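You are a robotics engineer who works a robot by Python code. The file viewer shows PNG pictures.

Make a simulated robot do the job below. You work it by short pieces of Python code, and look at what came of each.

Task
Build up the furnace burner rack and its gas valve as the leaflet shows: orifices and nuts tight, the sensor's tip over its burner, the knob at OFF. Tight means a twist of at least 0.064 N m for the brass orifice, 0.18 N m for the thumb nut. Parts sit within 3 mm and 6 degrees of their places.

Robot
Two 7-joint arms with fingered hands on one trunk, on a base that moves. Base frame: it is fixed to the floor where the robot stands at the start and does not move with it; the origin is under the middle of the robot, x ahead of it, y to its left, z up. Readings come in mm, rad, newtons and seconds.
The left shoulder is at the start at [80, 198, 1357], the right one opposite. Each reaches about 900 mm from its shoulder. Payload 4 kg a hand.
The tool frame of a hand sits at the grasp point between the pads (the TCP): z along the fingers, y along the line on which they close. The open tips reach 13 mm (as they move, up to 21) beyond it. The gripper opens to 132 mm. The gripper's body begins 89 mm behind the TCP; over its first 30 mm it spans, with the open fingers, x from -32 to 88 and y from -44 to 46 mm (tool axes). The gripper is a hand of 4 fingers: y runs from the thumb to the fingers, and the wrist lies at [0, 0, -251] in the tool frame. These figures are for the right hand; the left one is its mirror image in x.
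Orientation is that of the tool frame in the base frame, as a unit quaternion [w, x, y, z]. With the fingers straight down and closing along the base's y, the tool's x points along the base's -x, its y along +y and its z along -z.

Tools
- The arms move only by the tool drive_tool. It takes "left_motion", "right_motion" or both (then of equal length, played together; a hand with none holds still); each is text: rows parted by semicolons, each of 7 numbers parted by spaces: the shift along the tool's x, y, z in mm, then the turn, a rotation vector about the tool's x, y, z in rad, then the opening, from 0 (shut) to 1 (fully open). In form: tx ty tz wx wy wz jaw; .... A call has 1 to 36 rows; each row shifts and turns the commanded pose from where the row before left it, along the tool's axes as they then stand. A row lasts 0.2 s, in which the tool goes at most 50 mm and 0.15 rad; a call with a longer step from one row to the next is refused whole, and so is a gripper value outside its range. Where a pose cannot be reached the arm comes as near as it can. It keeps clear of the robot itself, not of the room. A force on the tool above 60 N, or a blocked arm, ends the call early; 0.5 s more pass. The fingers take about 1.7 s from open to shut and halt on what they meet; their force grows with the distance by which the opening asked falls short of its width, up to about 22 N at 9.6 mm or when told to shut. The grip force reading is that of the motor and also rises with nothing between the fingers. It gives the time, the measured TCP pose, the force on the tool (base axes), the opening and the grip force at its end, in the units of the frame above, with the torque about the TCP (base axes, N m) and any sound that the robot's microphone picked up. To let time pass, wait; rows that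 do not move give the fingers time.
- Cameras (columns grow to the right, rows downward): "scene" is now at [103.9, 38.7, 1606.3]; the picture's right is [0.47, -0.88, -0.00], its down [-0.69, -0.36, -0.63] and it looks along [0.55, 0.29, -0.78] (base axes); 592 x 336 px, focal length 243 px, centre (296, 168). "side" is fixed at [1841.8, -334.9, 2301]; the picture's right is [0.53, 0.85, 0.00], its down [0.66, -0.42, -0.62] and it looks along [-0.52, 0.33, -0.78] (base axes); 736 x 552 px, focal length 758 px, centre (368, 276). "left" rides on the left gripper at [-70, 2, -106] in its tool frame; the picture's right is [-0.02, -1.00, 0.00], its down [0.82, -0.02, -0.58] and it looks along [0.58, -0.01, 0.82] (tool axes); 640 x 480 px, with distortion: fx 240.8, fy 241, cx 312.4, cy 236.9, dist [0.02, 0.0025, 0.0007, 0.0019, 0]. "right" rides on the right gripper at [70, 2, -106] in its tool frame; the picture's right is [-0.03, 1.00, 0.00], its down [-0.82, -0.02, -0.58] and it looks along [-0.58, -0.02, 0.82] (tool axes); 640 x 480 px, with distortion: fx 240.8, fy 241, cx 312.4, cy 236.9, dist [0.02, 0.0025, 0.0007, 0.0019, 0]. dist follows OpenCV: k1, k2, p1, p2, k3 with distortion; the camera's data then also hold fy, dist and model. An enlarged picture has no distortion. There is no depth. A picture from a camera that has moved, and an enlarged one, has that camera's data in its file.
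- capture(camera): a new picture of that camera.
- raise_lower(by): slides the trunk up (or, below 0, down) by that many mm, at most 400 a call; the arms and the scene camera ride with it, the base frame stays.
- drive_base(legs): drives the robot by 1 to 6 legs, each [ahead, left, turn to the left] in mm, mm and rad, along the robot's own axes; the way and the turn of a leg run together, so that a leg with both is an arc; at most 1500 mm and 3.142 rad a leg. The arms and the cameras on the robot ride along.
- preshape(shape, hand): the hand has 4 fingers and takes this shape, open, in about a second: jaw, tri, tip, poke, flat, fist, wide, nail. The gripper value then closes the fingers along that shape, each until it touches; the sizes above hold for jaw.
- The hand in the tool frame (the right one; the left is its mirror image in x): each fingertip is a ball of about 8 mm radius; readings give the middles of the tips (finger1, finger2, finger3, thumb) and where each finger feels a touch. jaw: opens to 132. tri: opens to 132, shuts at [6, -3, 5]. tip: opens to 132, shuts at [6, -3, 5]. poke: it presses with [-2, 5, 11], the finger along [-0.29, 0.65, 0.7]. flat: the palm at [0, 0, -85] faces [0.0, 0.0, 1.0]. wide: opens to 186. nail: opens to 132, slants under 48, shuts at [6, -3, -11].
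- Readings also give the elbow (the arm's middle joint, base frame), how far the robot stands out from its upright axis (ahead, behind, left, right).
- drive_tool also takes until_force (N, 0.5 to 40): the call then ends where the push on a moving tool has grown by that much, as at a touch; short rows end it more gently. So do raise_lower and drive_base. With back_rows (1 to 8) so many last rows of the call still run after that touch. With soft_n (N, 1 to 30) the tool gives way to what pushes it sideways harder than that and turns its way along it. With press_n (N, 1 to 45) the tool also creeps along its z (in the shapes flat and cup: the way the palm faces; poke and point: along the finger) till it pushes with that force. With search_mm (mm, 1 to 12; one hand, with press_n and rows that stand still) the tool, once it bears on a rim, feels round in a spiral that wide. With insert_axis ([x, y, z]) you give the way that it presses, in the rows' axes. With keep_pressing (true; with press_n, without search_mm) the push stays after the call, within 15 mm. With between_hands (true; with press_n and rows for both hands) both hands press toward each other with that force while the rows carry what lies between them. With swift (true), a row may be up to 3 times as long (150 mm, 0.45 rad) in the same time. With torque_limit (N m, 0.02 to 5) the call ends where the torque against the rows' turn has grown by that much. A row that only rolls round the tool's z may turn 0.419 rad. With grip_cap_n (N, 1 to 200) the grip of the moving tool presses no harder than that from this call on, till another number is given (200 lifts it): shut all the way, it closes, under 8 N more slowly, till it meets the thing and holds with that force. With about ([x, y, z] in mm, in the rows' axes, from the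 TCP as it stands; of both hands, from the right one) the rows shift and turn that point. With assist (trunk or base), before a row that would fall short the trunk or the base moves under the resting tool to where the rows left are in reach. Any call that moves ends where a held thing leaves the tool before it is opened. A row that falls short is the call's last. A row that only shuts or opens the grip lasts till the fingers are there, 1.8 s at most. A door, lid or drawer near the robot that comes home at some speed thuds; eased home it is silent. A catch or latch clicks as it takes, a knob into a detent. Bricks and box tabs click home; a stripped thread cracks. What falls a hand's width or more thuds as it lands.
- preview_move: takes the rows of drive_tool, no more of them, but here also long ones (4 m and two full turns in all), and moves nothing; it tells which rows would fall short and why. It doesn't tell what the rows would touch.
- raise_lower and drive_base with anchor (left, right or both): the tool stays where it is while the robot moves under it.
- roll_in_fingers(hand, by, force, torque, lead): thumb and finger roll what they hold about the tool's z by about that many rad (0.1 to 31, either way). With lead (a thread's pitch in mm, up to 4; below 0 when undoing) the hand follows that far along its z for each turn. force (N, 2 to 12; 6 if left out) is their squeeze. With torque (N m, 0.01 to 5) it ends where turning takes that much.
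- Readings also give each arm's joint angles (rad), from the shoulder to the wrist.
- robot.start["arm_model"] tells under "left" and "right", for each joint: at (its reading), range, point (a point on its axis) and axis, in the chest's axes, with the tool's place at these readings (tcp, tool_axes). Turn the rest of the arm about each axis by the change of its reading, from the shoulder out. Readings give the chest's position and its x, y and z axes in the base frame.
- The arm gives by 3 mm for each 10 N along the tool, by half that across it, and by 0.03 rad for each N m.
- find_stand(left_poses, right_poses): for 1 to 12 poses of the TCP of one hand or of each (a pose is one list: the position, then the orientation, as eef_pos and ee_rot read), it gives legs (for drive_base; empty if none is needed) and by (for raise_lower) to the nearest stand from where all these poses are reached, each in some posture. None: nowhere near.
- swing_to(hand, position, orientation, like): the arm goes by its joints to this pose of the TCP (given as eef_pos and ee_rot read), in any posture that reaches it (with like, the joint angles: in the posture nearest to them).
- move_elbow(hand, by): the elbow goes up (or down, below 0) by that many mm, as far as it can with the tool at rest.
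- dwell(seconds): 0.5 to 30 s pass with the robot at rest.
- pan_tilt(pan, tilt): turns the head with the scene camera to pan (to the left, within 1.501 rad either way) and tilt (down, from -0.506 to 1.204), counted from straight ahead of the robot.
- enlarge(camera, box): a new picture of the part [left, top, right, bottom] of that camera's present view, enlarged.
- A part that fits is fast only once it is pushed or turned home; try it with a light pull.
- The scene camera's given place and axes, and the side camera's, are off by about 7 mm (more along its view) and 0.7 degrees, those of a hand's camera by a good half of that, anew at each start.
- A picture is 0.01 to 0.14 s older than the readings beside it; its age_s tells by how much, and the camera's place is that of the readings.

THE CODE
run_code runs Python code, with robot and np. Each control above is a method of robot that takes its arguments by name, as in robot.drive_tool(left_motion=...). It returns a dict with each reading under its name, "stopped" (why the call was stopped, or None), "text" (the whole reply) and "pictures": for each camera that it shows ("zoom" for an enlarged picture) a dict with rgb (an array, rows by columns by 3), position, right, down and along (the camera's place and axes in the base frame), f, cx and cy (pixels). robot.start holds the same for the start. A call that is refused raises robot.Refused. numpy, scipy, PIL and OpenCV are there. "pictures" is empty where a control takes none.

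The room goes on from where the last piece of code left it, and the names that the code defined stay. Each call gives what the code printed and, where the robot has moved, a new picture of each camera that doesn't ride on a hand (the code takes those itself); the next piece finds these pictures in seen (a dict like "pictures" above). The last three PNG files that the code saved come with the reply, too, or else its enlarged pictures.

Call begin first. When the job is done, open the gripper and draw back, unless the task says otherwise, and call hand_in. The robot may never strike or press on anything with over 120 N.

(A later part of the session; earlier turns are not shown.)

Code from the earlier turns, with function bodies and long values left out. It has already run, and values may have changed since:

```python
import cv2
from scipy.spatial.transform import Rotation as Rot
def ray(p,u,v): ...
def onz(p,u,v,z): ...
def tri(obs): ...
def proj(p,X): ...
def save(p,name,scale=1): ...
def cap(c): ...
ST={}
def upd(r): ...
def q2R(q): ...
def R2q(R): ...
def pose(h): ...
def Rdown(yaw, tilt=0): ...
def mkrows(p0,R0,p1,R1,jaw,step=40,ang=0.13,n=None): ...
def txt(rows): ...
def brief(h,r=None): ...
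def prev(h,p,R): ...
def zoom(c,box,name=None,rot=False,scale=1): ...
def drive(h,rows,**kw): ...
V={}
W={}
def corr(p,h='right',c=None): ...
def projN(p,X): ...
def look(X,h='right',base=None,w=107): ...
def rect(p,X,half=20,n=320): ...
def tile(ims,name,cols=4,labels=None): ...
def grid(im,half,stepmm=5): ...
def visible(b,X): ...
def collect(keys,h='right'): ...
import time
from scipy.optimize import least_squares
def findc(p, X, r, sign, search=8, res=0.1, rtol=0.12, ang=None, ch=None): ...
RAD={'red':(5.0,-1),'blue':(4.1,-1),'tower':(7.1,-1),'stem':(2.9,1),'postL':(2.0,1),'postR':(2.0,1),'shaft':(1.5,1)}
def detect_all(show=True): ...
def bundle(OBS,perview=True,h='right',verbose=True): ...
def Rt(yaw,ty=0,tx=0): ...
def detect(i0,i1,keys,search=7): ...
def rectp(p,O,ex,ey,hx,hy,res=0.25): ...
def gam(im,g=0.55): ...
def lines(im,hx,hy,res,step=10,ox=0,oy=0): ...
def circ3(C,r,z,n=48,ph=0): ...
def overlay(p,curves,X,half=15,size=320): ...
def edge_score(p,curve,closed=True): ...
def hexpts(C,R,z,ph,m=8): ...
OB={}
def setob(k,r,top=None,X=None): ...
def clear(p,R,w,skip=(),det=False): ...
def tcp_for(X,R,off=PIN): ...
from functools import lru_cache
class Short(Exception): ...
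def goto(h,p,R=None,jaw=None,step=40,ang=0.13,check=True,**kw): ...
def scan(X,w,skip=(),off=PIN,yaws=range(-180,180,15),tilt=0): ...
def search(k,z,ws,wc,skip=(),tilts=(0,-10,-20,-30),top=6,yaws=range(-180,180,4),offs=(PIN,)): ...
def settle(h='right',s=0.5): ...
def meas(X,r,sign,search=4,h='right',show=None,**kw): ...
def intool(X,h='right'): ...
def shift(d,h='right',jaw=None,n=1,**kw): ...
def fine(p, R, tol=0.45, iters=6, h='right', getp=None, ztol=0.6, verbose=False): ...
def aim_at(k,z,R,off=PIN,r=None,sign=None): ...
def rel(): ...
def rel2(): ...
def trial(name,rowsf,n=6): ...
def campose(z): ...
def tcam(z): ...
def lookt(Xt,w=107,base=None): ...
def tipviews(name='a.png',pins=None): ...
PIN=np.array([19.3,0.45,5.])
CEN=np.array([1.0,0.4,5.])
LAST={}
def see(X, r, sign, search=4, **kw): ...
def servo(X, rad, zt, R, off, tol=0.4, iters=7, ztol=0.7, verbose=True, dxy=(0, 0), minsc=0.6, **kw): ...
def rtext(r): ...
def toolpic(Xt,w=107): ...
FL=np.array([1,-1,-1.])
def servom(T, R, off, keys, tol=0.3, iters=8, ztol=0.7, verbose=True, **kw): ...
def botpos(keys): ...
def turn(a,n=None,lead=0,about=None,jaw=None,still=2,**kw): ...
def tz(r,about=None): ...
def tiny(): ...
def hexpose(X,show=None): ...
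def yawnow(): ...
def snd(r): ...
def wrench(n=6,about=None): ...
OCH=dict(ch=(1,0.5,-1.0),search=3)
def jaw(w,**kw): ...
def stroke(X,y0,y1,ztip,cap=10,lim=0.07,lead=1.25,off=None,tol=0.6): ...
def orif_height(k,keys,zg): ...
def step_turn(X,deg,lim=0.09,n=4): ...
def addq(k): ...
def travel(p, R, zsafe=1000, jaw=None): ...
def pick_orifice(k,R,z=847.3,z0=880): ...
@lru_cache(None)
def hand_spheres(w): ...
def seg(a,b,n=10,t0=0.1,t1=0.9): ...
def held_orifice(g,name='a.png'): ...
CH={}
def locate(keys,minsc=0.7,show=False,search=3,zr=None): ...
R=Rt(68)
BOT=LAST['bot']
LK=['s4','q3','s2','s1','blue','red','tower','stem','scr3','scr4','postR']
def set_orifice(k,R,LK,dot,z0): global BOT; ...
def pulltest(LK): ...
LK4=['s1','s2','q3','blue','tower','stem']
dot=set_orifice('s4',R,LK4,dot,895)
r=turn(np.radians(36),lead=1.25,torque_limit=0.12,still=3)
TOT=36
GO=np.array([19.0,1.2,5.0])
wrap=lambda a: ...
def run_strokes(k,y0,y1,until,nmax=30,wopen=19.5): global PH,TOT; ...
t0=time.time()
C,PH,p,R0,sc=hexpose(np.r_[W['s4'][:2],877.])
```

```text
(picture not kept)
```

```python
def run_strokes(k,y0,y1,until,nmax=30,wopen=19.5,cap=14):
    global TOT,PH
    X=np.r_[W[k][:2],877.];log=[]
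    for i in range(nmax):
        X[2]=max(873.7,877.3-TOT/360*1.25);zt=max(863.3,X[2]-11.5)
        jaw(wopen)
        d=np.radians(yawnow()-y0)
        if abs(d)>0.02:
            r=turn(d,n=int(np.ceil(abs(d)/0.12)),until_force=5)
            if r['stopped']: print(' '.join(log),'back turn stopped',r['stopped']);return False
        servo(X,RAD['o1'],zt,Rt(y0),GO,tol=0.8,verbose=False,ztol=1.2,**OCH)
        jaw(0,grip_cap_n=cap)
        C,ph0,p,R,sc=hexpose(X);TOT+=wrap(PH-ph0);ys=yawnow()
        r=turn(np.radians(ys-y1),lead=1.25,torque_limit=0.09,still=3)
        C,PH,p,R,sc=hexpose(X);dy=ys-yawnow();slip=wrap(PH-ph0+dy);TOT+=dy-slip
        F=np.array(r.get('right_mean force',r['right_force']));T=tz(r)
        if T>0.04: T=wrench(5)[1]
        log.append('%.0f(lag %.0f,F %.1f,T %.2f)'%(TOT,wrap(PH-yawnow()),np.linalg.norm(F),T))
        if r['stopped'] or snd(r) or T>0.05 or TOT>=until: break
    print(' '.join(log),r['stopped'],snd(r));return True
t0=time.time()
run_strokes('s4',70,32,500,nmax=10);print(time.time()-t0);tiny()
```

```text
145(lag 8,F 2.6,T -0.01) 158(lag -5,F 0.3,T 0.01) 207(lag 6,F 1.6,T -0.01) 216(lag -3,F 1.5,T 0.01) 264(lag 9,F 0.6,T 0.01) 277(lag -4,F 0.7,T 0.01) 323(lag 10,F 0.9,T 0.02) 341(lag -8,F 0.4,T 0.00) 387(lag 6,F 1.7,T -0.02) 399(lag -6,F 1.7,T 0.02) None []
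185.06902956962585
at 577 s; pictures: scene, side, z.png
```

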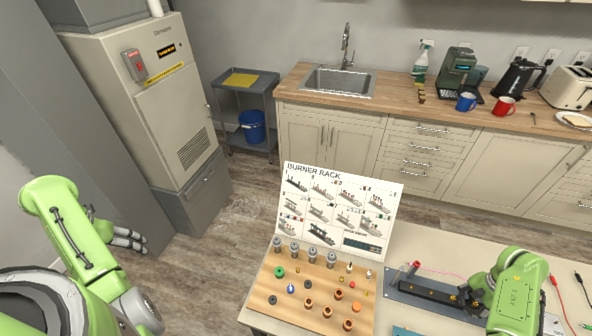

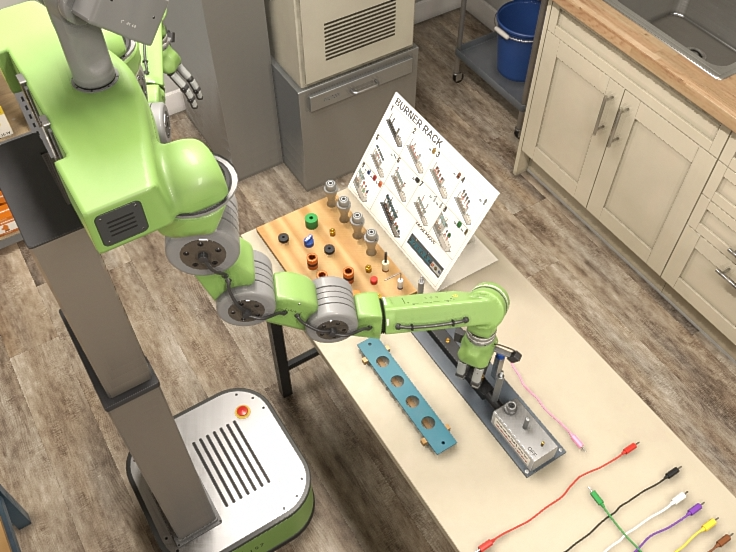

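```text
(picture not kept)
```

```python
run_strokes('s4',70,32,985,nmax=20); print(orif_height('s4',['blue','tower','q3'],874)); tiny()
```

```text
446(lag 7,F 0.9,T 0.00) 454(lag -1,F 1.0,T 0.01) 504(lag 9,F 1.0,T 0.04) 517(lag -4,F 1.7,T 0.02) 566(lag 7,F 1.7,T -0.00) 574(lag -1,F 1.0,T 0.02) 623(lag 10,F 2.3,T -0.00) 638(lag -5,F 0.1,T -0.01) 692(lag 1,F 0.8,T 0.00) 702(lag -9,F 2.1,T 0.03) 750(lag 3,F 0.7,T -0.05) 759(lag -6,F 0.9,T -0.02) 806(lag 7,F 1.1,T 0.02) 818(lag -5,F 1.1,T 0.02) 865(lag 8,F 1.0,T 0.01) 880(lag -7,F 0.5,T 0.02) 925(lag 8,F 1.9,T -0.00) 936(lag -3,F 1.5,T 0.02) 986(lag 7,F 1.6,T -0.04) None []
(array([1255.34,  321.96,  873.85]), (['blue'], 0.009))
at 710 s; pictures: scene, side, z.png
```

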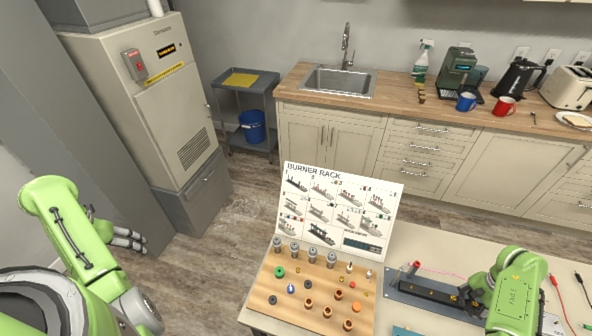

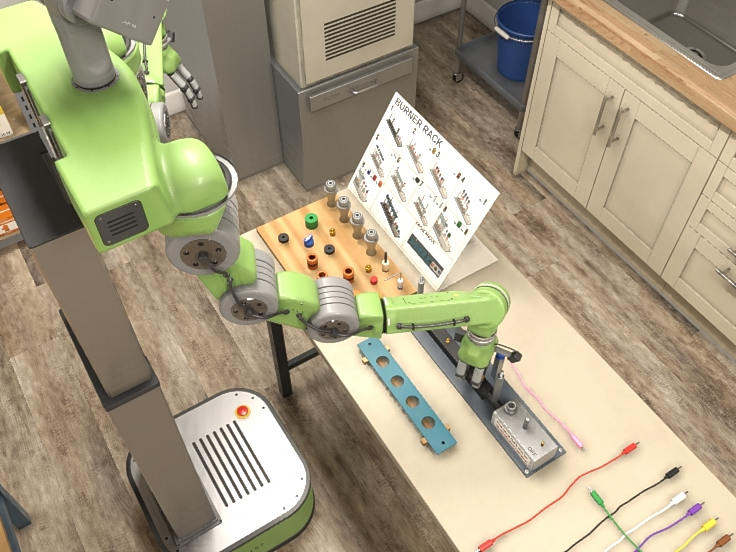

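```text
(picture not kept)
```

```python
run_strokes('s4',70,32,1120,nmax=5);print(yawnow(),PH,wrench(8));tiny()
```

```text
1011(lag -18,F 1.5,T -0.01) 1037(lag 16,F 2.5,T -0.01) 1050(lag 3,F 1.2,T 0.01) 1065(lag -12,F 3.7,T 0.02) 1081(lag 8,F 2.1,T 0.08) stopped in row 4 (right hand): the torque grew by the amount asked; the commanded pose is now the measured one []
56.20610651447242 4.0 (array([ 0.08,  0.36, -0.03]), 0.06462849039115527)
at 750 s; pictures: scene, side, z.png
```

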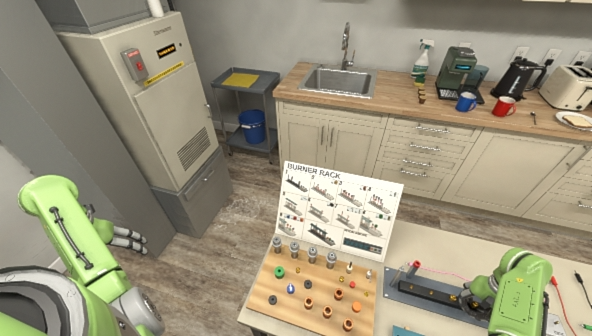

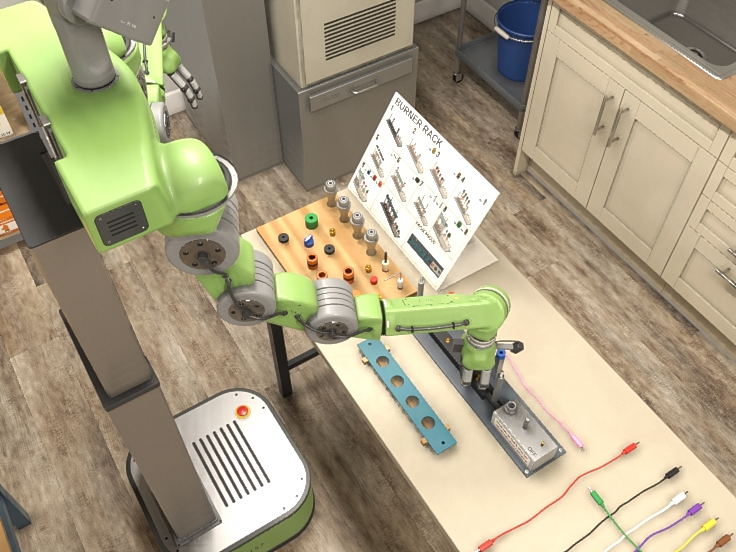

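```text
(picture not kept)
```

```python
def finish(k,ymin,target=0.098):
    global TOT
    X=np.r_[W[k][:2],873.7];jaw(0,grip_cap_n=18);T=wrench(6)[1]
    for i in range(8):
        if T>target or yawnow()<ymin+3:break
        d,T,r=step_turn(X,float(np.clip((target+0.008-T)/0.004,3,8)),n=10,lim=0.12)
    F,T=wrench(12);print('final T %.3f'%T,F,'yaw',yawnow());return T
T=finish('s4',32)
if T>0.092:
    jaw(19.5);print(wrench(6),hexpose(np.r_[W['s4'][:2],873.7],'a.png')[1],orif_height('s4',['blue','tower','q3'],874))
```

```text
final T 0.112 [-0.68 -0.17 -0.02] yaw 56.30715347666516
(array([ 0.  , -0.01, -0.04]), 0.0034552310848868974) 4.0 (array([1255.56,  321.66,  873.54]), (['blue', 'q3'], 0.018))
at 764 s; pictures: scene, side, a.png
```

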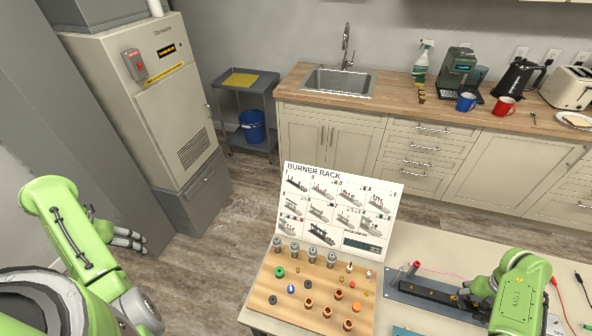

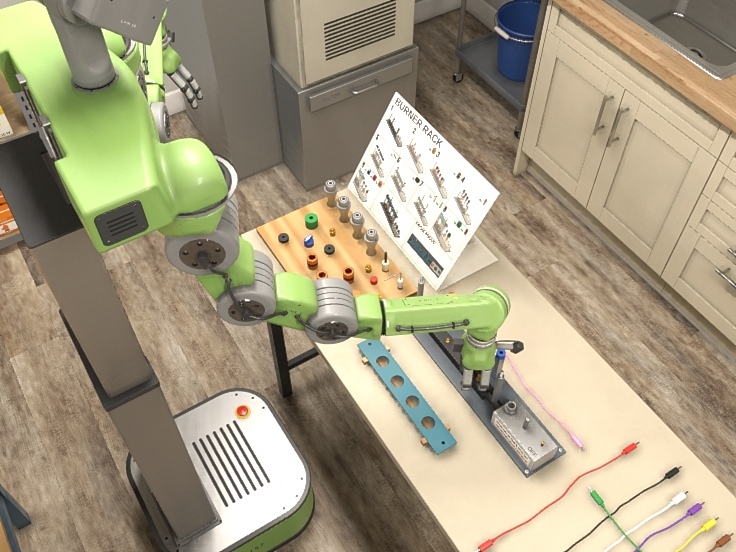

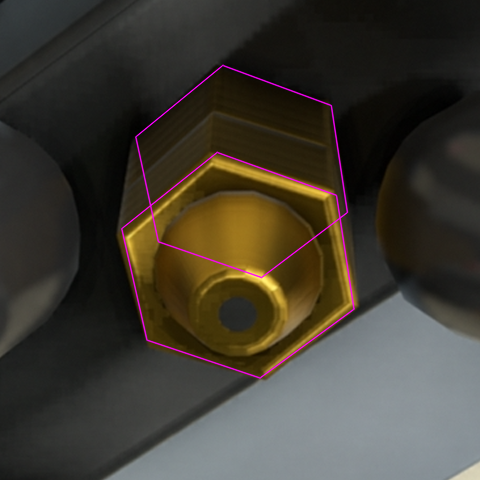

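```python
addq('s4')
shift([0,0,30],n=3,until_force=4);print(ST['stopped']);shift([0,0,105],n=4)
jaw(132)
R=Rt(-90,-45)
goto('right',[1050,280,1020],Rt(-10));goto('right',[870,220,1000],Rt(-90))
goto('right',[870,190,950],R);settle();brief('right');print(ST['right_elbow'])
b=corr(cap('right'));save(b,'b.png',1.5)
ims=[]
for k,zc in[('b4',875),('ign',875),('sens',865)]:
    X=np.r_[W[k][:2],zc];z=look(X,base=b,w=150);d=X-z['position'];ex=np.array([d[1],-d[0],0]);ex/=np.linalg.norm(ex);print(k,np.degrees(np.arctan2(d[2],np.hypot(*d[:2]))))
    im=rectp(z,X,ex,np.array([0,0,-1.]),30,50,0.14);ims.append(lines(im,30,50,0.14,5,0,-zc))
tile(ims,'a.png',3)
```

```text
None
right pos [868.8 190.4 950.6] yaw -90.0 z [0.0, 0.708, -0.706] F [0.1, 0.4, 0.0] T [0.02, -0.01, 0.0] w 130.4 gf 0.1 stop None
[1102.0, -192.2, 1102.1]
b4 -21.67771314355192
ign -22.16767705768929
sens -23.23759288151262
at 777 s; pictures: scene, side, b.png, a.png
```

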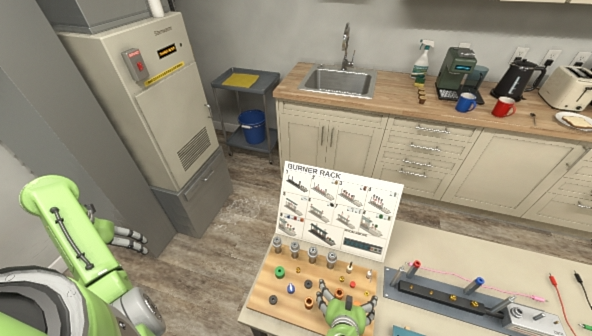

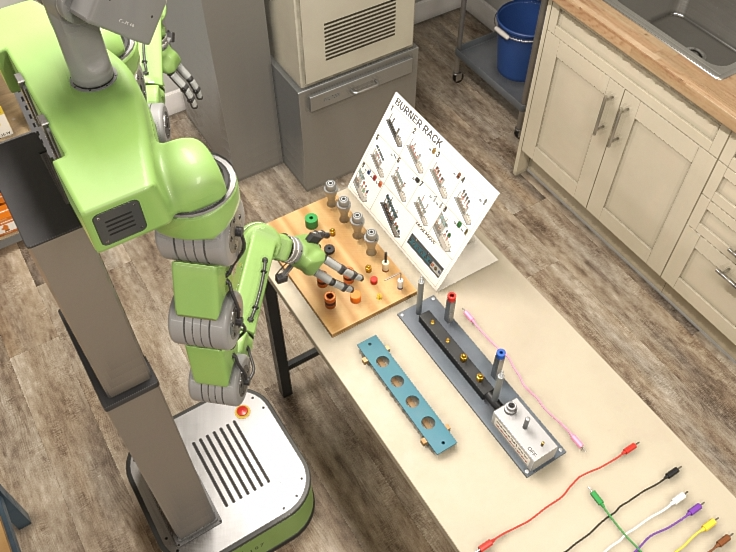

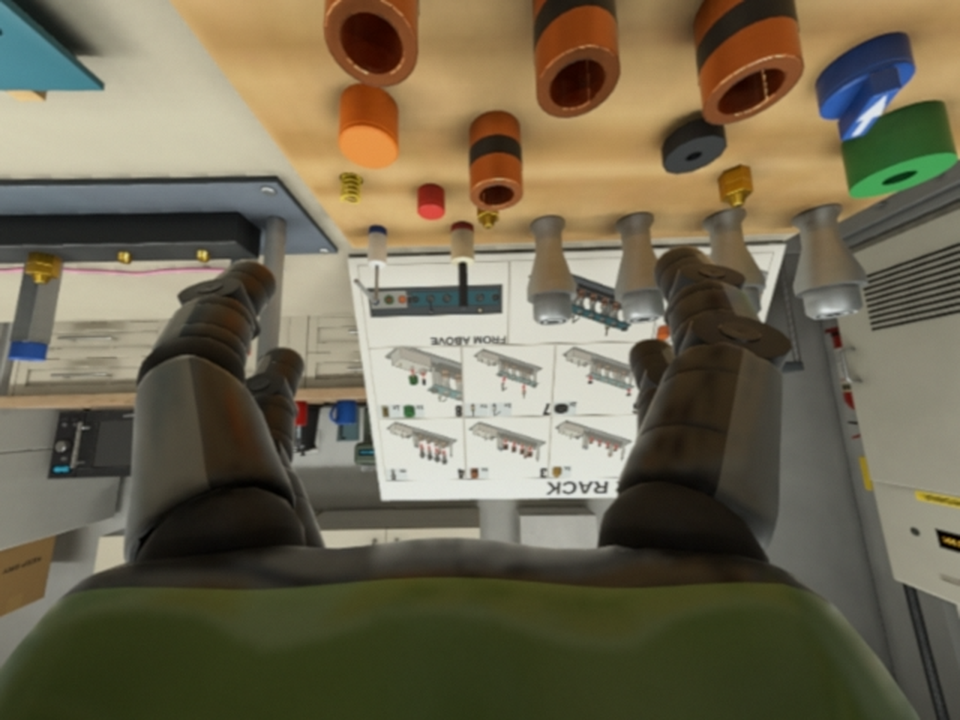

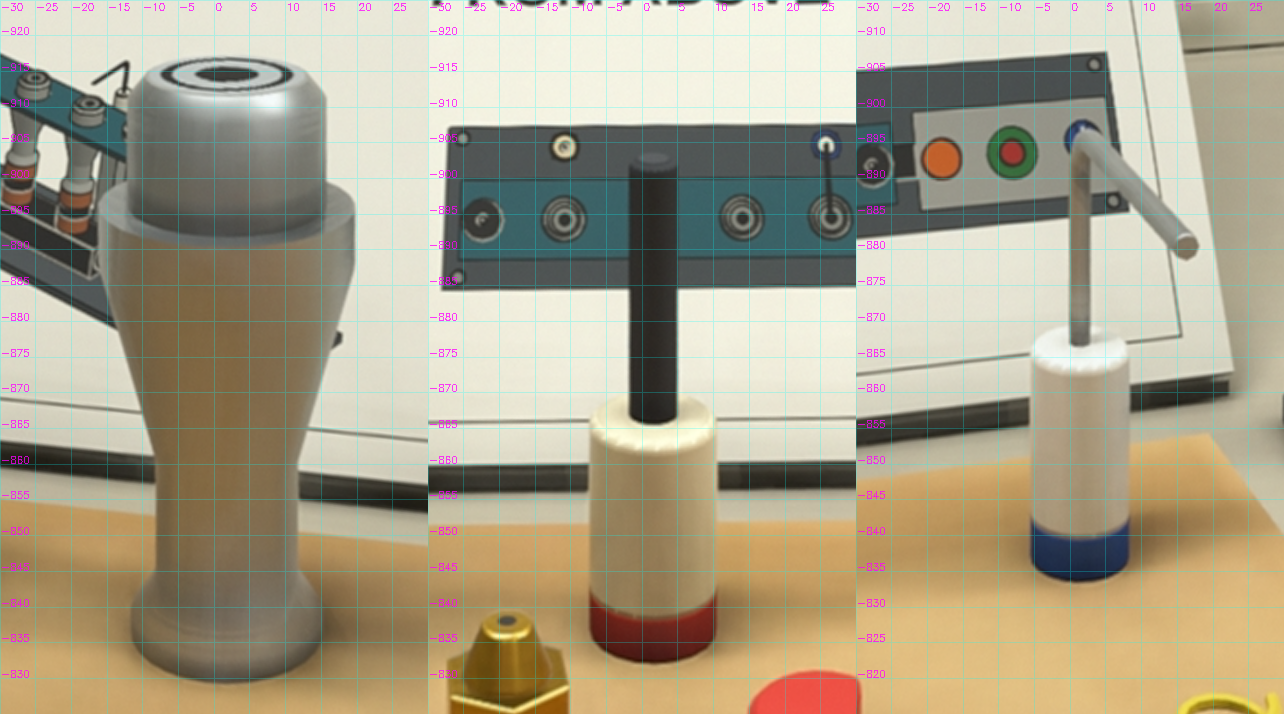

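```python
goto('right',[870,220,1000],Rt(-90),jaw=20/132)
for k in['b1','b2','b3','b4']:setob(k,11);OB[k+'t']=(W[k][0],W[k][1],14,911);OB[k+'s']=(W[k][0],W[k][1],18,896)
OB['ignb']=(874.2,321.3,9,866);OB['ign']=(874.2,321.3,3.5,902);OB['sens']=(940.2,321.3,7,866);OB['sensr']=(940.2,321.3,1.6,897)
o,d=ray(b,*(np.array([357,282])/1.5));o2,d2=ray(corr(V['r1']),792/1.5,120/1.5)
tip,e=tri([(b,357/1.5,282/1.5),(corr(V['r1']),792/1.5,118/1.5)]);print('sensor tip',tip,e)
for i,t in enumerate(np.linspace(0.2,1,5)):OB['sensa%d'%i]=(*(W['sens'][:2]*(1-t)+tip[:2]*t),2,897)
for k in['o2','o4']:OB[k]=(*W[k][:2],8,855)
def search(k,z,ws,wc,skip=(),tilts=(0,-10,-20,-30),top=6,yaws=range(-180,180,4),offs=(PIN,),X=None):
    res=[]
    for off in offs:
      for t in tilts:
        for y in yaws:
            R=Rt(y,t);p=tcp_for([*(W[k] if X is None else X)[:2],z],R,off);c0=clear(p,R,wc,skip+(k,),True)
            for w in ws:
                c=min(c0,clear(p,R,w,skip+(k,),True));res.append((round(c[0],1),c[1],y,t,w,int(off[0])))
    res.sort(reverse=True)
    for t in tilts: print(k,skip,[r for r in res if r[3]==t][:top])
for k,sk in[('o2',()),('o2',('n2',)),('o4',()),('o4',('v4',)),('o4',('rcap',)),('o4',('v4','rcap'))]:
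    search(k,848,(19,),6,sk,top=4,tilts=(0,-8),offs=(GO,np.array([-17.3,1.2,5])),yaws=range(-180,180,3))
tiny()
```

```text
sensor tip [941.44 277.45 896.8 ] [0.03, 0.03]
o2 () [(1.1, 'coil', 87, 0, 19, 19), (0.9, 'n2', 90, 0, 19, 19), (0.9, 'n2', -87, 0, 19, -17), (0.0, 'coil', -90, 0, 19, -17)]
o2 () [(4.6, 'n2', 90, -8, 19, 19), (3.5, 'n2', 93, -8, 19, 19), (3.2, 'coil', 87, -8, 19, 19), (2.4, 'n2', 96, -8, 19, 19)]
o2 ('n2',) [(8.2, 'knob', 99, 0, 19, 19), (7.6, 'coil', -78, 0, 19, -17), (7.4, 'knob', 102, 0, 19, 19), (6.8, 'coil', 96, 0, 19, 19)]
o2 ('n2',) [(8.6, 'knob', 99, -8, 19, 19), (8.3, 'coil', 96, -8, 19, 19), (8.0, 'knob', 102, -8, 19, 19), (7.0, 'knob', 105, -8, 19, 19)]
o4 () [(0.0, 'rcap', -90, 0, 19, -17), (-0.4, 'rcap', -93, 0, 19, -17), (-0.6, 'v4', 93, 0, 19, 19), (-0.7, 'rcap', 90, 0, 19, 19)]
o4 () [(-0.3, 'v4', 93, -8, 19, 19), (-0.3, 'rcap', 90, -8, 19, 19), (-0.4, 'rcap', -90, -8, 19, -17), (-0.6, 'b4s', -42, -8, 19, 19)]
o4 ('v4',) [(3.7, 'rcap', -72, 0, 19, -17), (3.7, 'rcap', -75, 0, 19, -17), (3.5, 'rcap', 108, 0, 19, 19), (3.0, 'rcap', 105, 0, 19, 19)]
o4 ('v4',) [(4.9, 'rcap', 108, -8, 19, 19), (3.8, 'rcap', 105, -8, 19, 19), (3.5, 'rcap', 111, -8, 19, 19), (3.1, 'rcap', -72, -8, 19, -17)]
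o4 ('rcap',) [(1.3, 'v4', -93, 0, 19, -17), (0.8, 'v4', 90, 0, 19, 19), (0.0, 'v4', 87, 0, 19, 19), (0.0, 'v4', -90, 0, 19, -17)]
o4 ('rcap',) [(1.6, 'v4', -93, -8, 19, -17), (1.1, 'v4', 90, -8, 19, 19), (0.4, 'v4', 87, -8, 19, 19), (0.4, 'v4', -90, -8, 19, -17)]
o4 ('v4', 'rcap') [(17.3, 'ignb', 99, 0, 19, 19), (17.0, 'ignb', -81, 0, 19, -17), (16.0, 'ignb', 102, 0, 19, 19), (15.8, 'ignb', -78, 0, 19, -17)]
o4 ('v4', 'rcap') [(19.0, 'ignb', -84, -8, 19, -17), (18.0, 'ignb', -81, -8, 19, -17), (17.9, 'b4s', -87, -8, 19, -17), (17.0, 'ignb', -78, -8, 19, -17)]
at 779 s; pictures: scene, side, z.png
```

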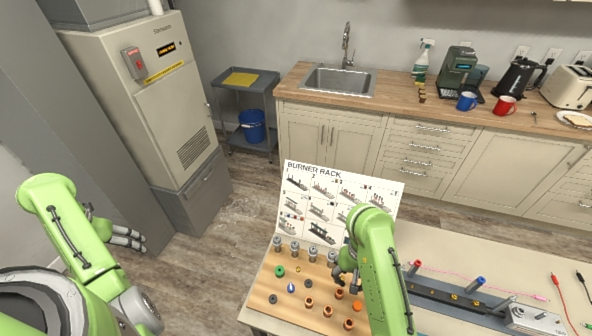

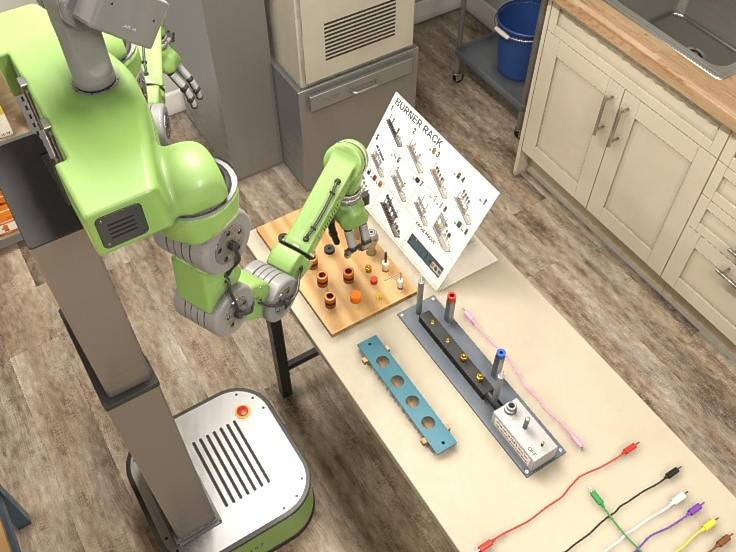

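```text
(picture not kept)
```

```python
FAR=np.array([-17.3,1.2,5])
for k in['v4']:
    scan([*W[k][:2],865],36,(k,),off=GO);scan([*W[k][:2],865],18,(k,),off=CEN)
print('drop spot');scan([800,243,865],36,('v4',),off=GO);scan([800,243,865],18,('v4',),off=CEN)
OBs=dict(OB)
for i in '1234':OB['sl'+i]=(*W['s'+i][:2],13.3,888)
for k in['s1','s2','s3','s4']:
    print(k);sk=('sl'+k[1],'q'+k[1],'q'+k[1]+'h');scan([*W[k][:2],881],34,sk,off=GO);scan([*W[k][:2],881],16,sk,off=CEN)
OB=OBs
```

```text
t0 x19 -180:7 -165:1 -150:2 -135:4 -120:3 -105:9 -90:8 -75:8 -60:3 -45:4 -30:6 -15:5 0:4 15:-4 30:-6 45:1 60:10 75:12 90:3 105:-4 120:-3 135:2 150:7 165:9
  t0 x1 -180:13 -165:12 -150:15 -135:17 -120:19 -105:22 -90:21 -75:14 -60:9 -45:8 -30:12 -15:13 0:8 15:8 30:13 45:17 60:19 75:23 90:19 105:15 120:12 135:13 150:17 165:18
drop spot
  t0 x19 -180:7 -165:2 -150:-6 -135:-2 -120:9 -105:10 -90:11 -75:10 -60:1 -45:-6 -30:-3 -15:5 0:5 15:3 30:5 45:6 60:6 75:8 90:9 105:5 120:7 135:14 150:11 165:8
  t0 x1 -180:11 -165:7 -150:10 -135:11 -120:10 -105:12 -90:15 -75:18 -60:14 -45:11 -30:6 -15:9 0:10 15:6 30:10 45:10 60:10 75:11 90:15 105:18 120:13 135:11 150:7 165:9
s1
  t0 x19 -180:-18 -165:-8 -150:-8 -135:-17 -120:-14 -105:-4 -90:-9 -75:-2 -60:-13 -45:-17 -30:-8 -15:-8 0:-19 15:-7 30:-3 45:-12 60:-7 75:-1 90:-12 105:-1 120:-2 135:-8 150:-6 165:-8
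  t0 x1 -180:-2 -165:-12 -150:-14 -135:-4 -120:-5 -105:-7 -90:5 -75:-6 -60:-6 -45:-4 -30:-14 -15:-11 0:-2 15:-12 30:-14 45:-4 60:-6 75:-7 90:5 105:-7 120:-6 135:-3 150:-14 165:-12
s2
  t0 x19 -180:12 -165:3 -150:-6 -135:-8 -120:-0 -105:3 -90:-3 -75:5 -60:-2 -45:-8 -30:-6 -15:2 0:3 15:-4 30:-6 45:-8 60:-0 75:5 90:3 105:5 120:-2 135:-8 150:-6 165:2
  t0 x1 -180:22 -165:13 -150:9 -135:8 -120:5 -105:7 -90:13 -75:7 -60:5 -45:7 -30:13 -15:18 0:22 15:12 30:8 45:8 60:5 75:7 90:13 105:7 120:5 135:7 150:13 165:18
s3
  t0 x19 -180:4 -165:3 -150:-6 -135:-8 -120:-0 -105:5 -90:-4 -75:1 -60:-2 -45:-8 -30:-6 -15:2 0:12 15:3 30:-6 45:-8 60:-0 75:5 90:3 105:5 120:-2 135:-8 150:-6 165:-3
  t0 x1 -180:22 -165:18 -150:13 -135:8 -120:5 -105:7 -90:13 -75:7 -60:5 -45:7 -30:9 -15:13 0:22 15:18 30:13 45:8 60:5 75:7 90:13 105:7 120:5 135:7 150:9 165:13
s4
  t0 x19 -180:-18 -165:-8 -150:-8 -135:-17 -120:-14 -105:-4 -90:-11 -75:-2 -60:-13 -45:-17 -30:-8 -15:-8 0:-19 15:-7 30:-6 45:-8 60:-0 75:-0 90:-9 105:-1 120:-7 135:-12 150:-3 165:-8
  t0 x1 -180:-2 -165:-12 -150:-14 -135:-4 -120:-6 -105:-7 -90:5 -75:-7 -60:-5 -45:-4 -30:-14 -15:-11 0:-2 15:-12 30:-14 45:-4 60:-5 75:-6 90:5 105:-6 120:-6 135:-3 150:-14 165:-12
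at 779 s; pictures: none, as the robot has not moved
```

```python
R=Rt(-90);k='v4'
travel(tcp_for([*W[k][:2],905],R,CEN),R,990,jaw=18/132)
servo(W[k],RAD[k],900,R,CEN,tol=0.8,ztol=1.5)
r=shift([0,0,-22],n=3,until_force=2.5);print(r['stopped']);servo(W[k],RAD[k],878,R,CEN,tol=0.5)
r=shift([0,0,-14],n=4,until_force=2.5);print(r['stopped']);servo(W[k],RAD[k],864,R,CEN,tol=0.5)
z1=lookt([1,0,5],150)
jaw(0,grip_cap_n=8);r=settle();rtext(r)
C,p,R0,sc=see(W[k],*RAD[k]);print(C,R0.T@(C-p),sc)
tile([z1['rgb'],lookt([1,0,5],150)['rgb']],'a.png',2)
```

```text
servo 2 err [-0.53 -0.08 -0.47] tilt [ 0.22  0.14 -0.12] C [853.73 227.19 872.03] sc 0.64
None
Traceback (most recent call last):
  File "code69", line 5, in <module>
    r=shift([0,0,-22],n=3,until_force=2.5);print(r['stopped']);servo(W[k],RAD[k],878,R,CEN,tol=0.5)
                                                               ~~~~~^^^^^^^^^^^^^^^^^^^^^^^^^^^^^^^
  File "code40", line 14, in servo
    if sc<minsc: raise Short('lost %.2f'%sc)
                 ^^^^^^^^^^^^^^^^^^^^^^^^^^^
Short: lost 0.58
at 784 s; pictures: scene, side, 1887_zoom.png, 1890_zoom.png, 1893_zoom.png
```

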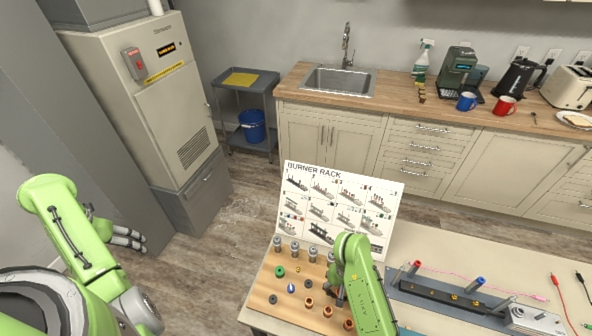

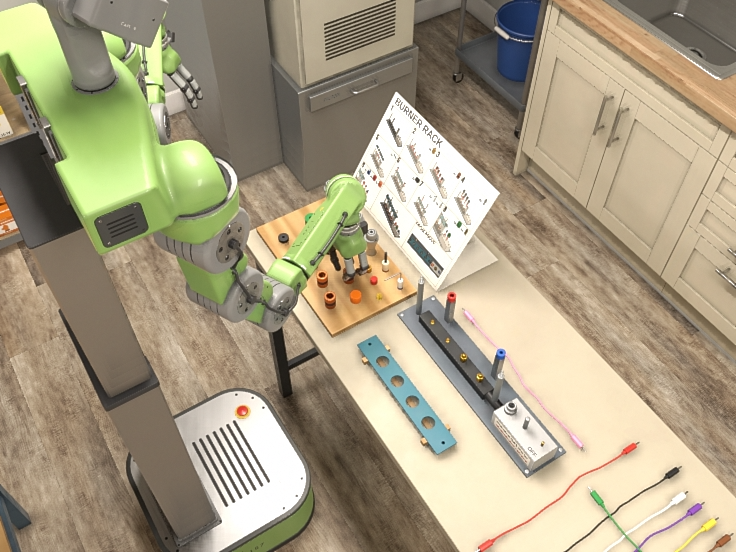

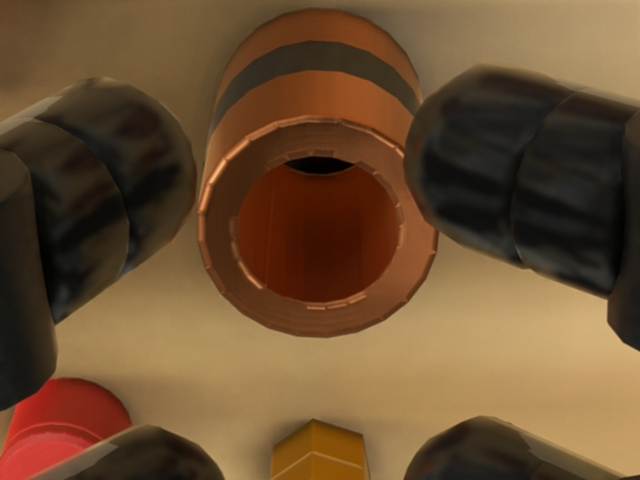

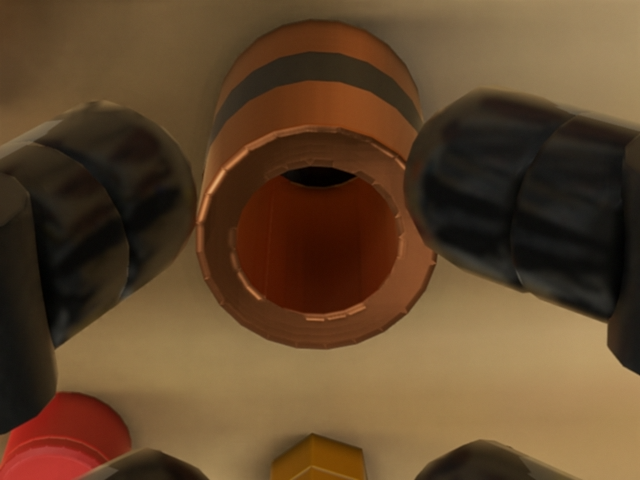

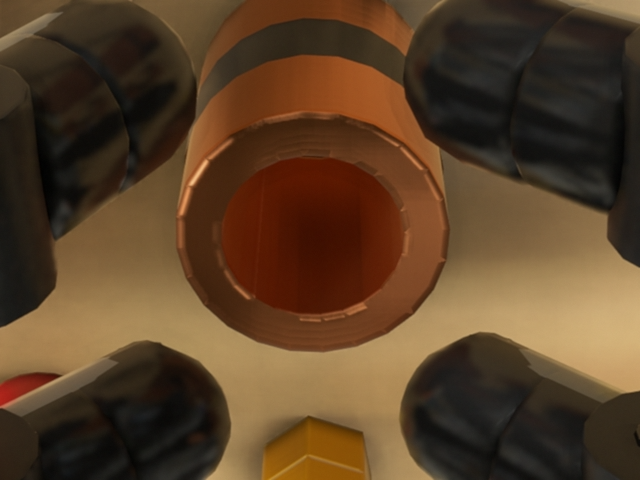

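```python
z=look(W[k]);ims=[]
for ch,sg,r0 in[((0,1.5,1.5),-1,8.7),((-1,1.5,1.5),-1,8.7),(None,0,13.2),((-1,1,1),0,13.2)]:
    C,rr,sc,im=findc(z,W[k],r0,sg,search=3,rtol=0.05,ch=ch);print(ch,C,rr,sc);ims.append(im)
tile(ims,'b.png',4)
VCH=dict(ch=(-0.5,1.5,1.5),rtol=0.05,minsc=0.55)
for i in '1234':RAD['v'+i]=(8.7,-1);CH['v'+i]=VCH['ch']
servo(W[k],RAD[k],878,R,CEN,tol=0.5,**VCH)
r=shift([0,0,-14],n=4,until_force=2.5);print(r['stopped']);servo(W[k],RAD[k],864,R,CEN,tol=0.5,**VCH)
z1=lookt([1,0,5],150)
jaw(0,grip_cap_n=8);r=settle();rtext(r)
C,p,R0,sc=see(W[k],*RAD[k],ch=VCH['ch']);print(C,R0.T@(C-p),sc)
tile([z1['rgb'],lookt([1,0,5],150)['rgb']],'a.png',2)
```

```text
(0, 1.5, 1.5) [854.45 227.36 872.03] 8.889157310077755 0.8886375
(-1, 1.5, 1.5) [854.45 227.36 872.03] 8.88668042594935 0.90101117
None [854.38 227.68 872.03] 13.191543970890796 0.8086247
(-1, 1, 1) [854.43 227.41 872.03] 13.404602399301739 0.81586593
  servo 0 err [-0.24  0.19 -0.03] tilt [ 0.17  0.08 -0.11] C [854.42 226.83 872.03] sc 0.88
None
  servo 2 err [ 0.11 -0.42 -0.42] tilt [ 0.15  0.22 -0.18] C [855.09 226.9  872.03] sc 0.92
right_eef_pos: [853.6, 229.2, 868.3] | right_force: [0.0, 0.8, 0.8] | right_mean force: [-0.12, -0.05, -0.33] | right_ft_torque: [0.01, 0.01, 0.01] | right_grip_width: 0.0 | right_gripper_force: 7.4 | right_fingertips: [[18.7, 5.8, 5.2], [-18.3, 5.2, 4.9], [-17.3, -6.4, 4.5], [18.9, -5.2, 5.0]]
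[855.76 227.31 872.03] [ 0.8  -0.35 -2.71] 0.89183766
at 788 s; pictures: scene, side, b.png, a.png
```

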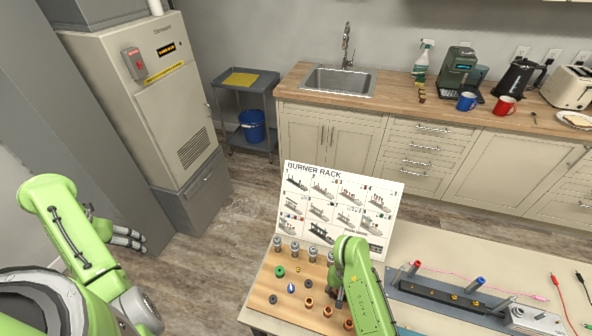

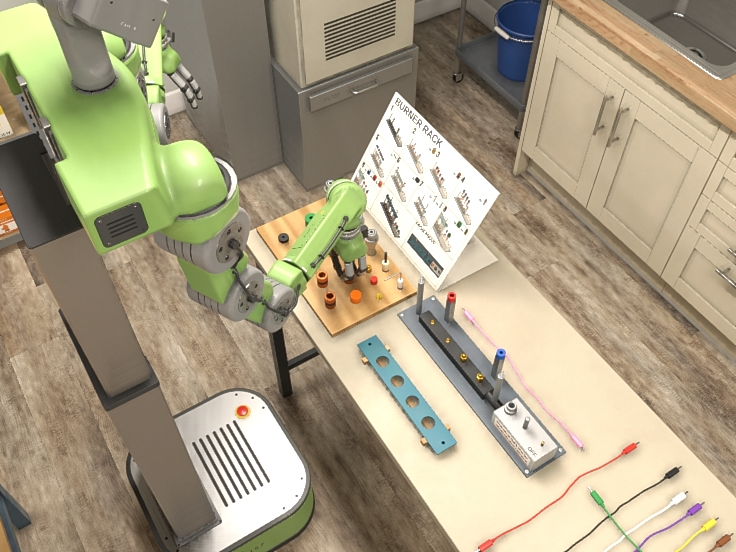

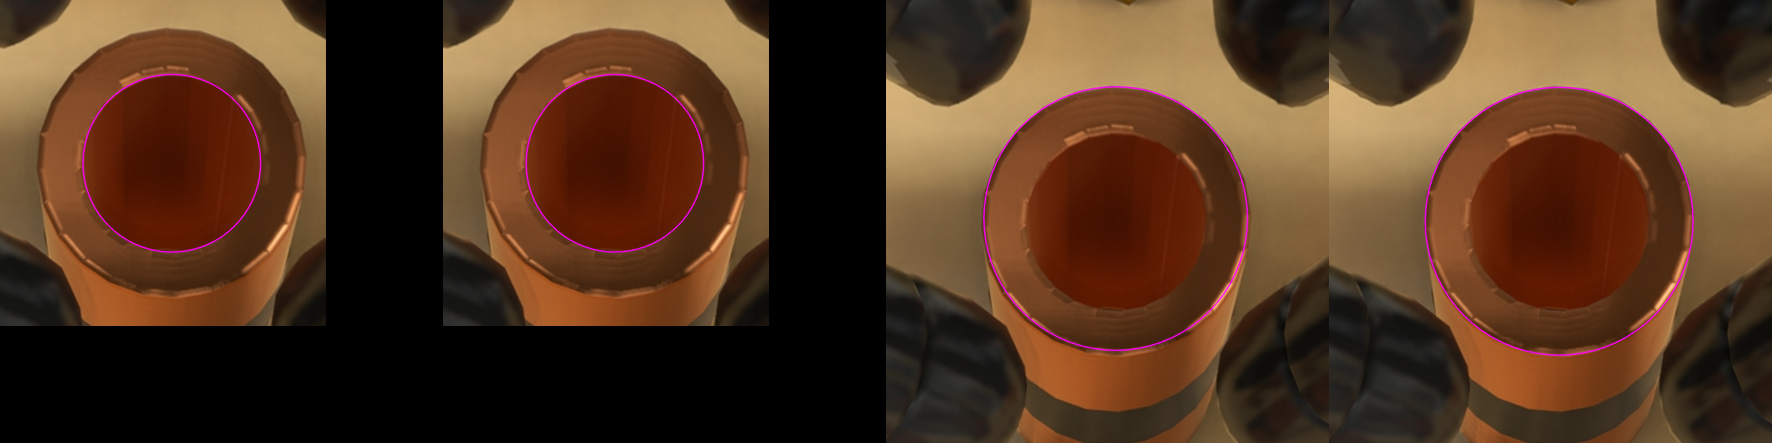

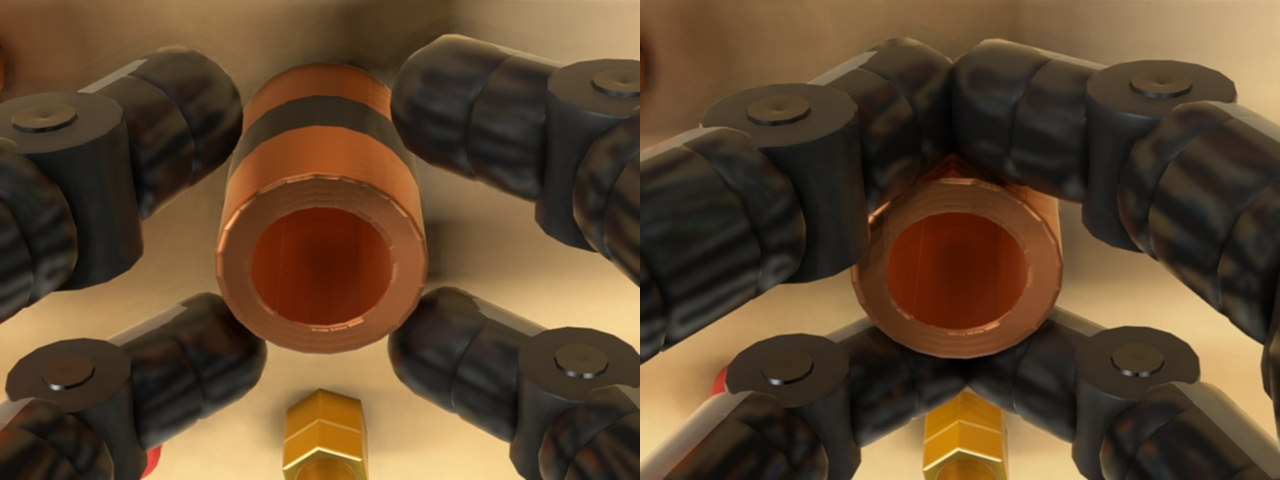

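```python
def held_circle(g,r,sign,search=3,**kw):
    q=toolpic(np.array(g,float));C,rr,sc,im=findc(q,np.array(g)*FL,r,sign,search=search,**kw);LAST.update(q=q,im=im,rr=rr,sc=sc);return C*FL,rr,sc
print(held_circle([0.8,-0.35,-2.7],8.7,-1,ch=VCH['ch'],rtol=0.08))
shift([0,0,6],n=2);r=settle();rtext(r)
print(held_circle([0.8,-0.35,-2.7],8.7,-1,search=5,ch=VCH['ch'],rtol=0.08))
save(lookt([1,0,5],150),'a.png')
```

```text
(array([ 0.79, -0.37, -2.7 ]), np.float64(8.851792469952393), np.float32(0.90145767))
right_eef_pos: [852.8, 228.5, 876.1] | right_force: [-0.2, 0.3, -0.5] | right_mean force: [0.14, -0.05, -0.12] | right_ft_torque: [0.01, 0.05, 0.0] | right_grip_width: 0.0 | right_gripper_force: 8.5 | right_fingertips: [[18.7, 5.8, 5.2], [-18.3, 5.2, 4.9], [-17.3, -6.4, 4.5], [18.9, -5.2, 5.0]]
(array([ 0.79, -0.38, -2.7 ]), np.float64(8.854039614909421), np.float32(0.8981292))
at 790 s; pictures: scene, side, a.png
```

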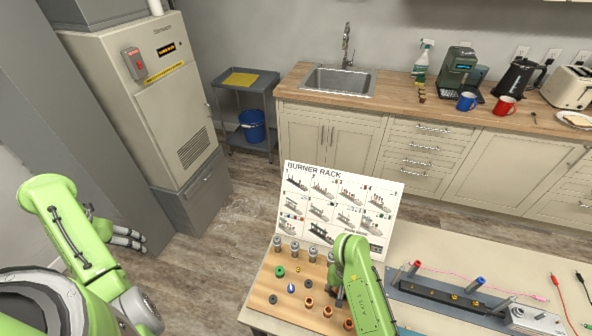

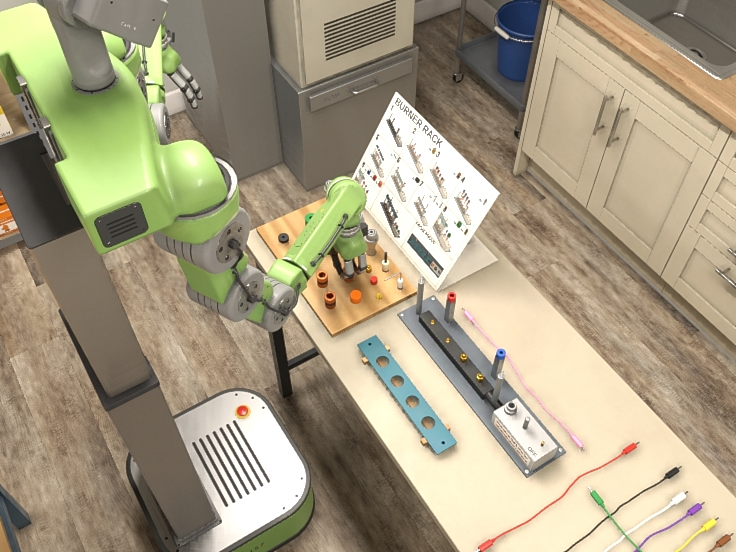

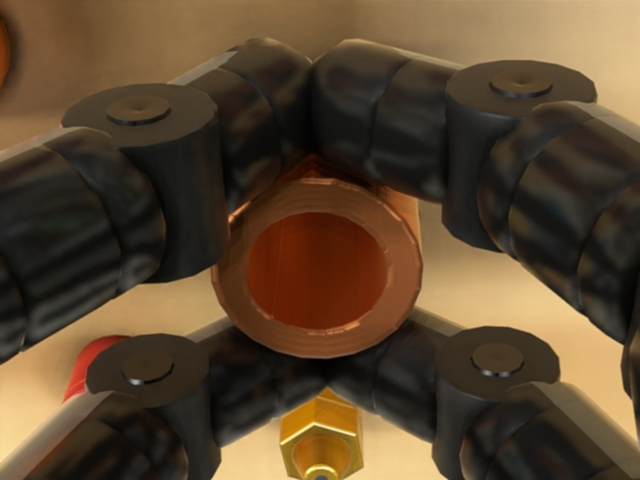

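```python
shift([0,0,8],n=1);shift([-54,13,0],n=4)
print(held_circle([0.8,-0.35,-2.7],8.7,-1,ch=VCH['ch'],rtol=0.08))
shift([0,0,-10],n=3,until_force=2)
for i in range(6):
    r=shift([0,0,-1.2],n=1,until_force=2);F=settle()['right_mean force'];h=held_circle([0.8,-0.35,-2.7],8.7,-1,ch=VCH['ch'],rtol=0.08)
    print(ST['right_eef_pos'],F,h[0],h[1])
    if F[2]>0.8 or h[0][0]<0.5:break
jaw(18);settle()
X=np.r_[(pose('right')[0]+pose('right')[1]@CEN)[:2],872.05]
C,p,R0,sc=see(X,*RAD['v4'],ch=VCH['ch']);print(C,R0.T@(C-p),sc);W['v4']=C;setob('v4',13.5)
shift([0,0,20],n=3,until_force=3);shift([0,0,60],n=3)
for t in(0,-8):scan([*W['o4'][:2],848],18,('o4',),off=GO,yaws=range(90,125,3),tilt=t)
for t in(0,-8):scan([*W['o2'][:2],848],18,('o2',),off=GO,yaws=range(80,105,2),tilt=t)
tiny()
```

```text
(array([ 0.79, -0.4 , -2.7 ]), np.float64(8.837828613905927), np.float32(0.80675614))
[797.9, 239.3, 871.6] [-0.13, -0.03, -0.3] [ 0.58 -2.26 -2.7 ] 8.758104206682898
[798.6, 241.3, 871.5] [-0.1, -0.24, 0.01] [ 0.25 -2.68 -2.7 ] 8.692734309510532
[794.53 240.05 872.05] [ 0.92  4.93 -0.75] 0.2519487
  t0 x19 90:-0 93:0 96:1 99:1 102:2 105:3 108:4 111:2 114:0 117:-1 120:-3 123:-5
  t-8 x19 90:0 93:1 96:1 99:2 102:3 105:4 108:5 111:4 114:2 117:1 120:-1 123:-2
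  t0 x19 80:-3 82:-2 84:-0 86:1 88:2 90:1 92:0 94:-0 96:-1 98:-2 100:-2 102:-3 104:-3
  t-8 x19 80:0 82:1 84:2 86:3 88:4 90:5 92:4 94:3 96:3 98:2 100:1 102:1 104:0
at 799 s; pictures: scene, side, z.png
```

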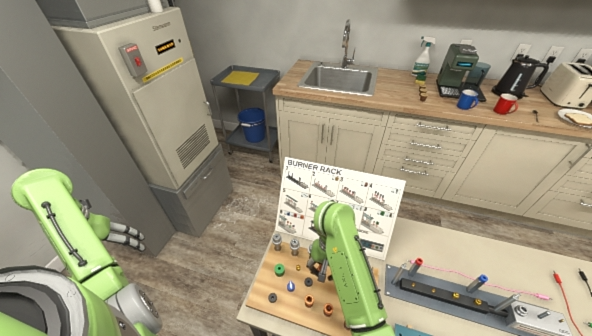

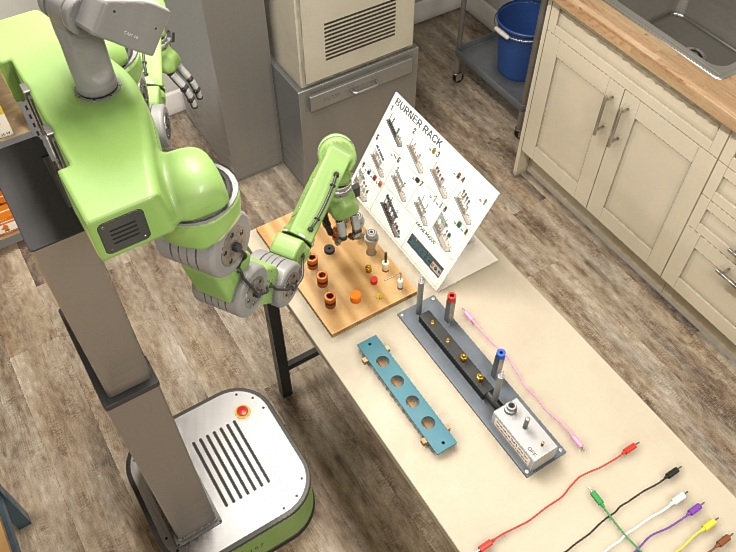

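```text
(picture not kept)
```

```python
brief('right');save(cap('right'),'a.png',1.5);zoom('side',[290,190,412,282],'b.png');save(LAST['z'],'c.png')
```

```text
right pos [797.9 241.6 951.8] yaw -90.2 z [-0.004, 0.004, -1.0] F [-0.1, 0.3, -0.5] T [0.05, 0.0, -0.01] w 18.8 gf 0.1 stop None
at 799 s; pictures: a.png, b.png, c.png
```

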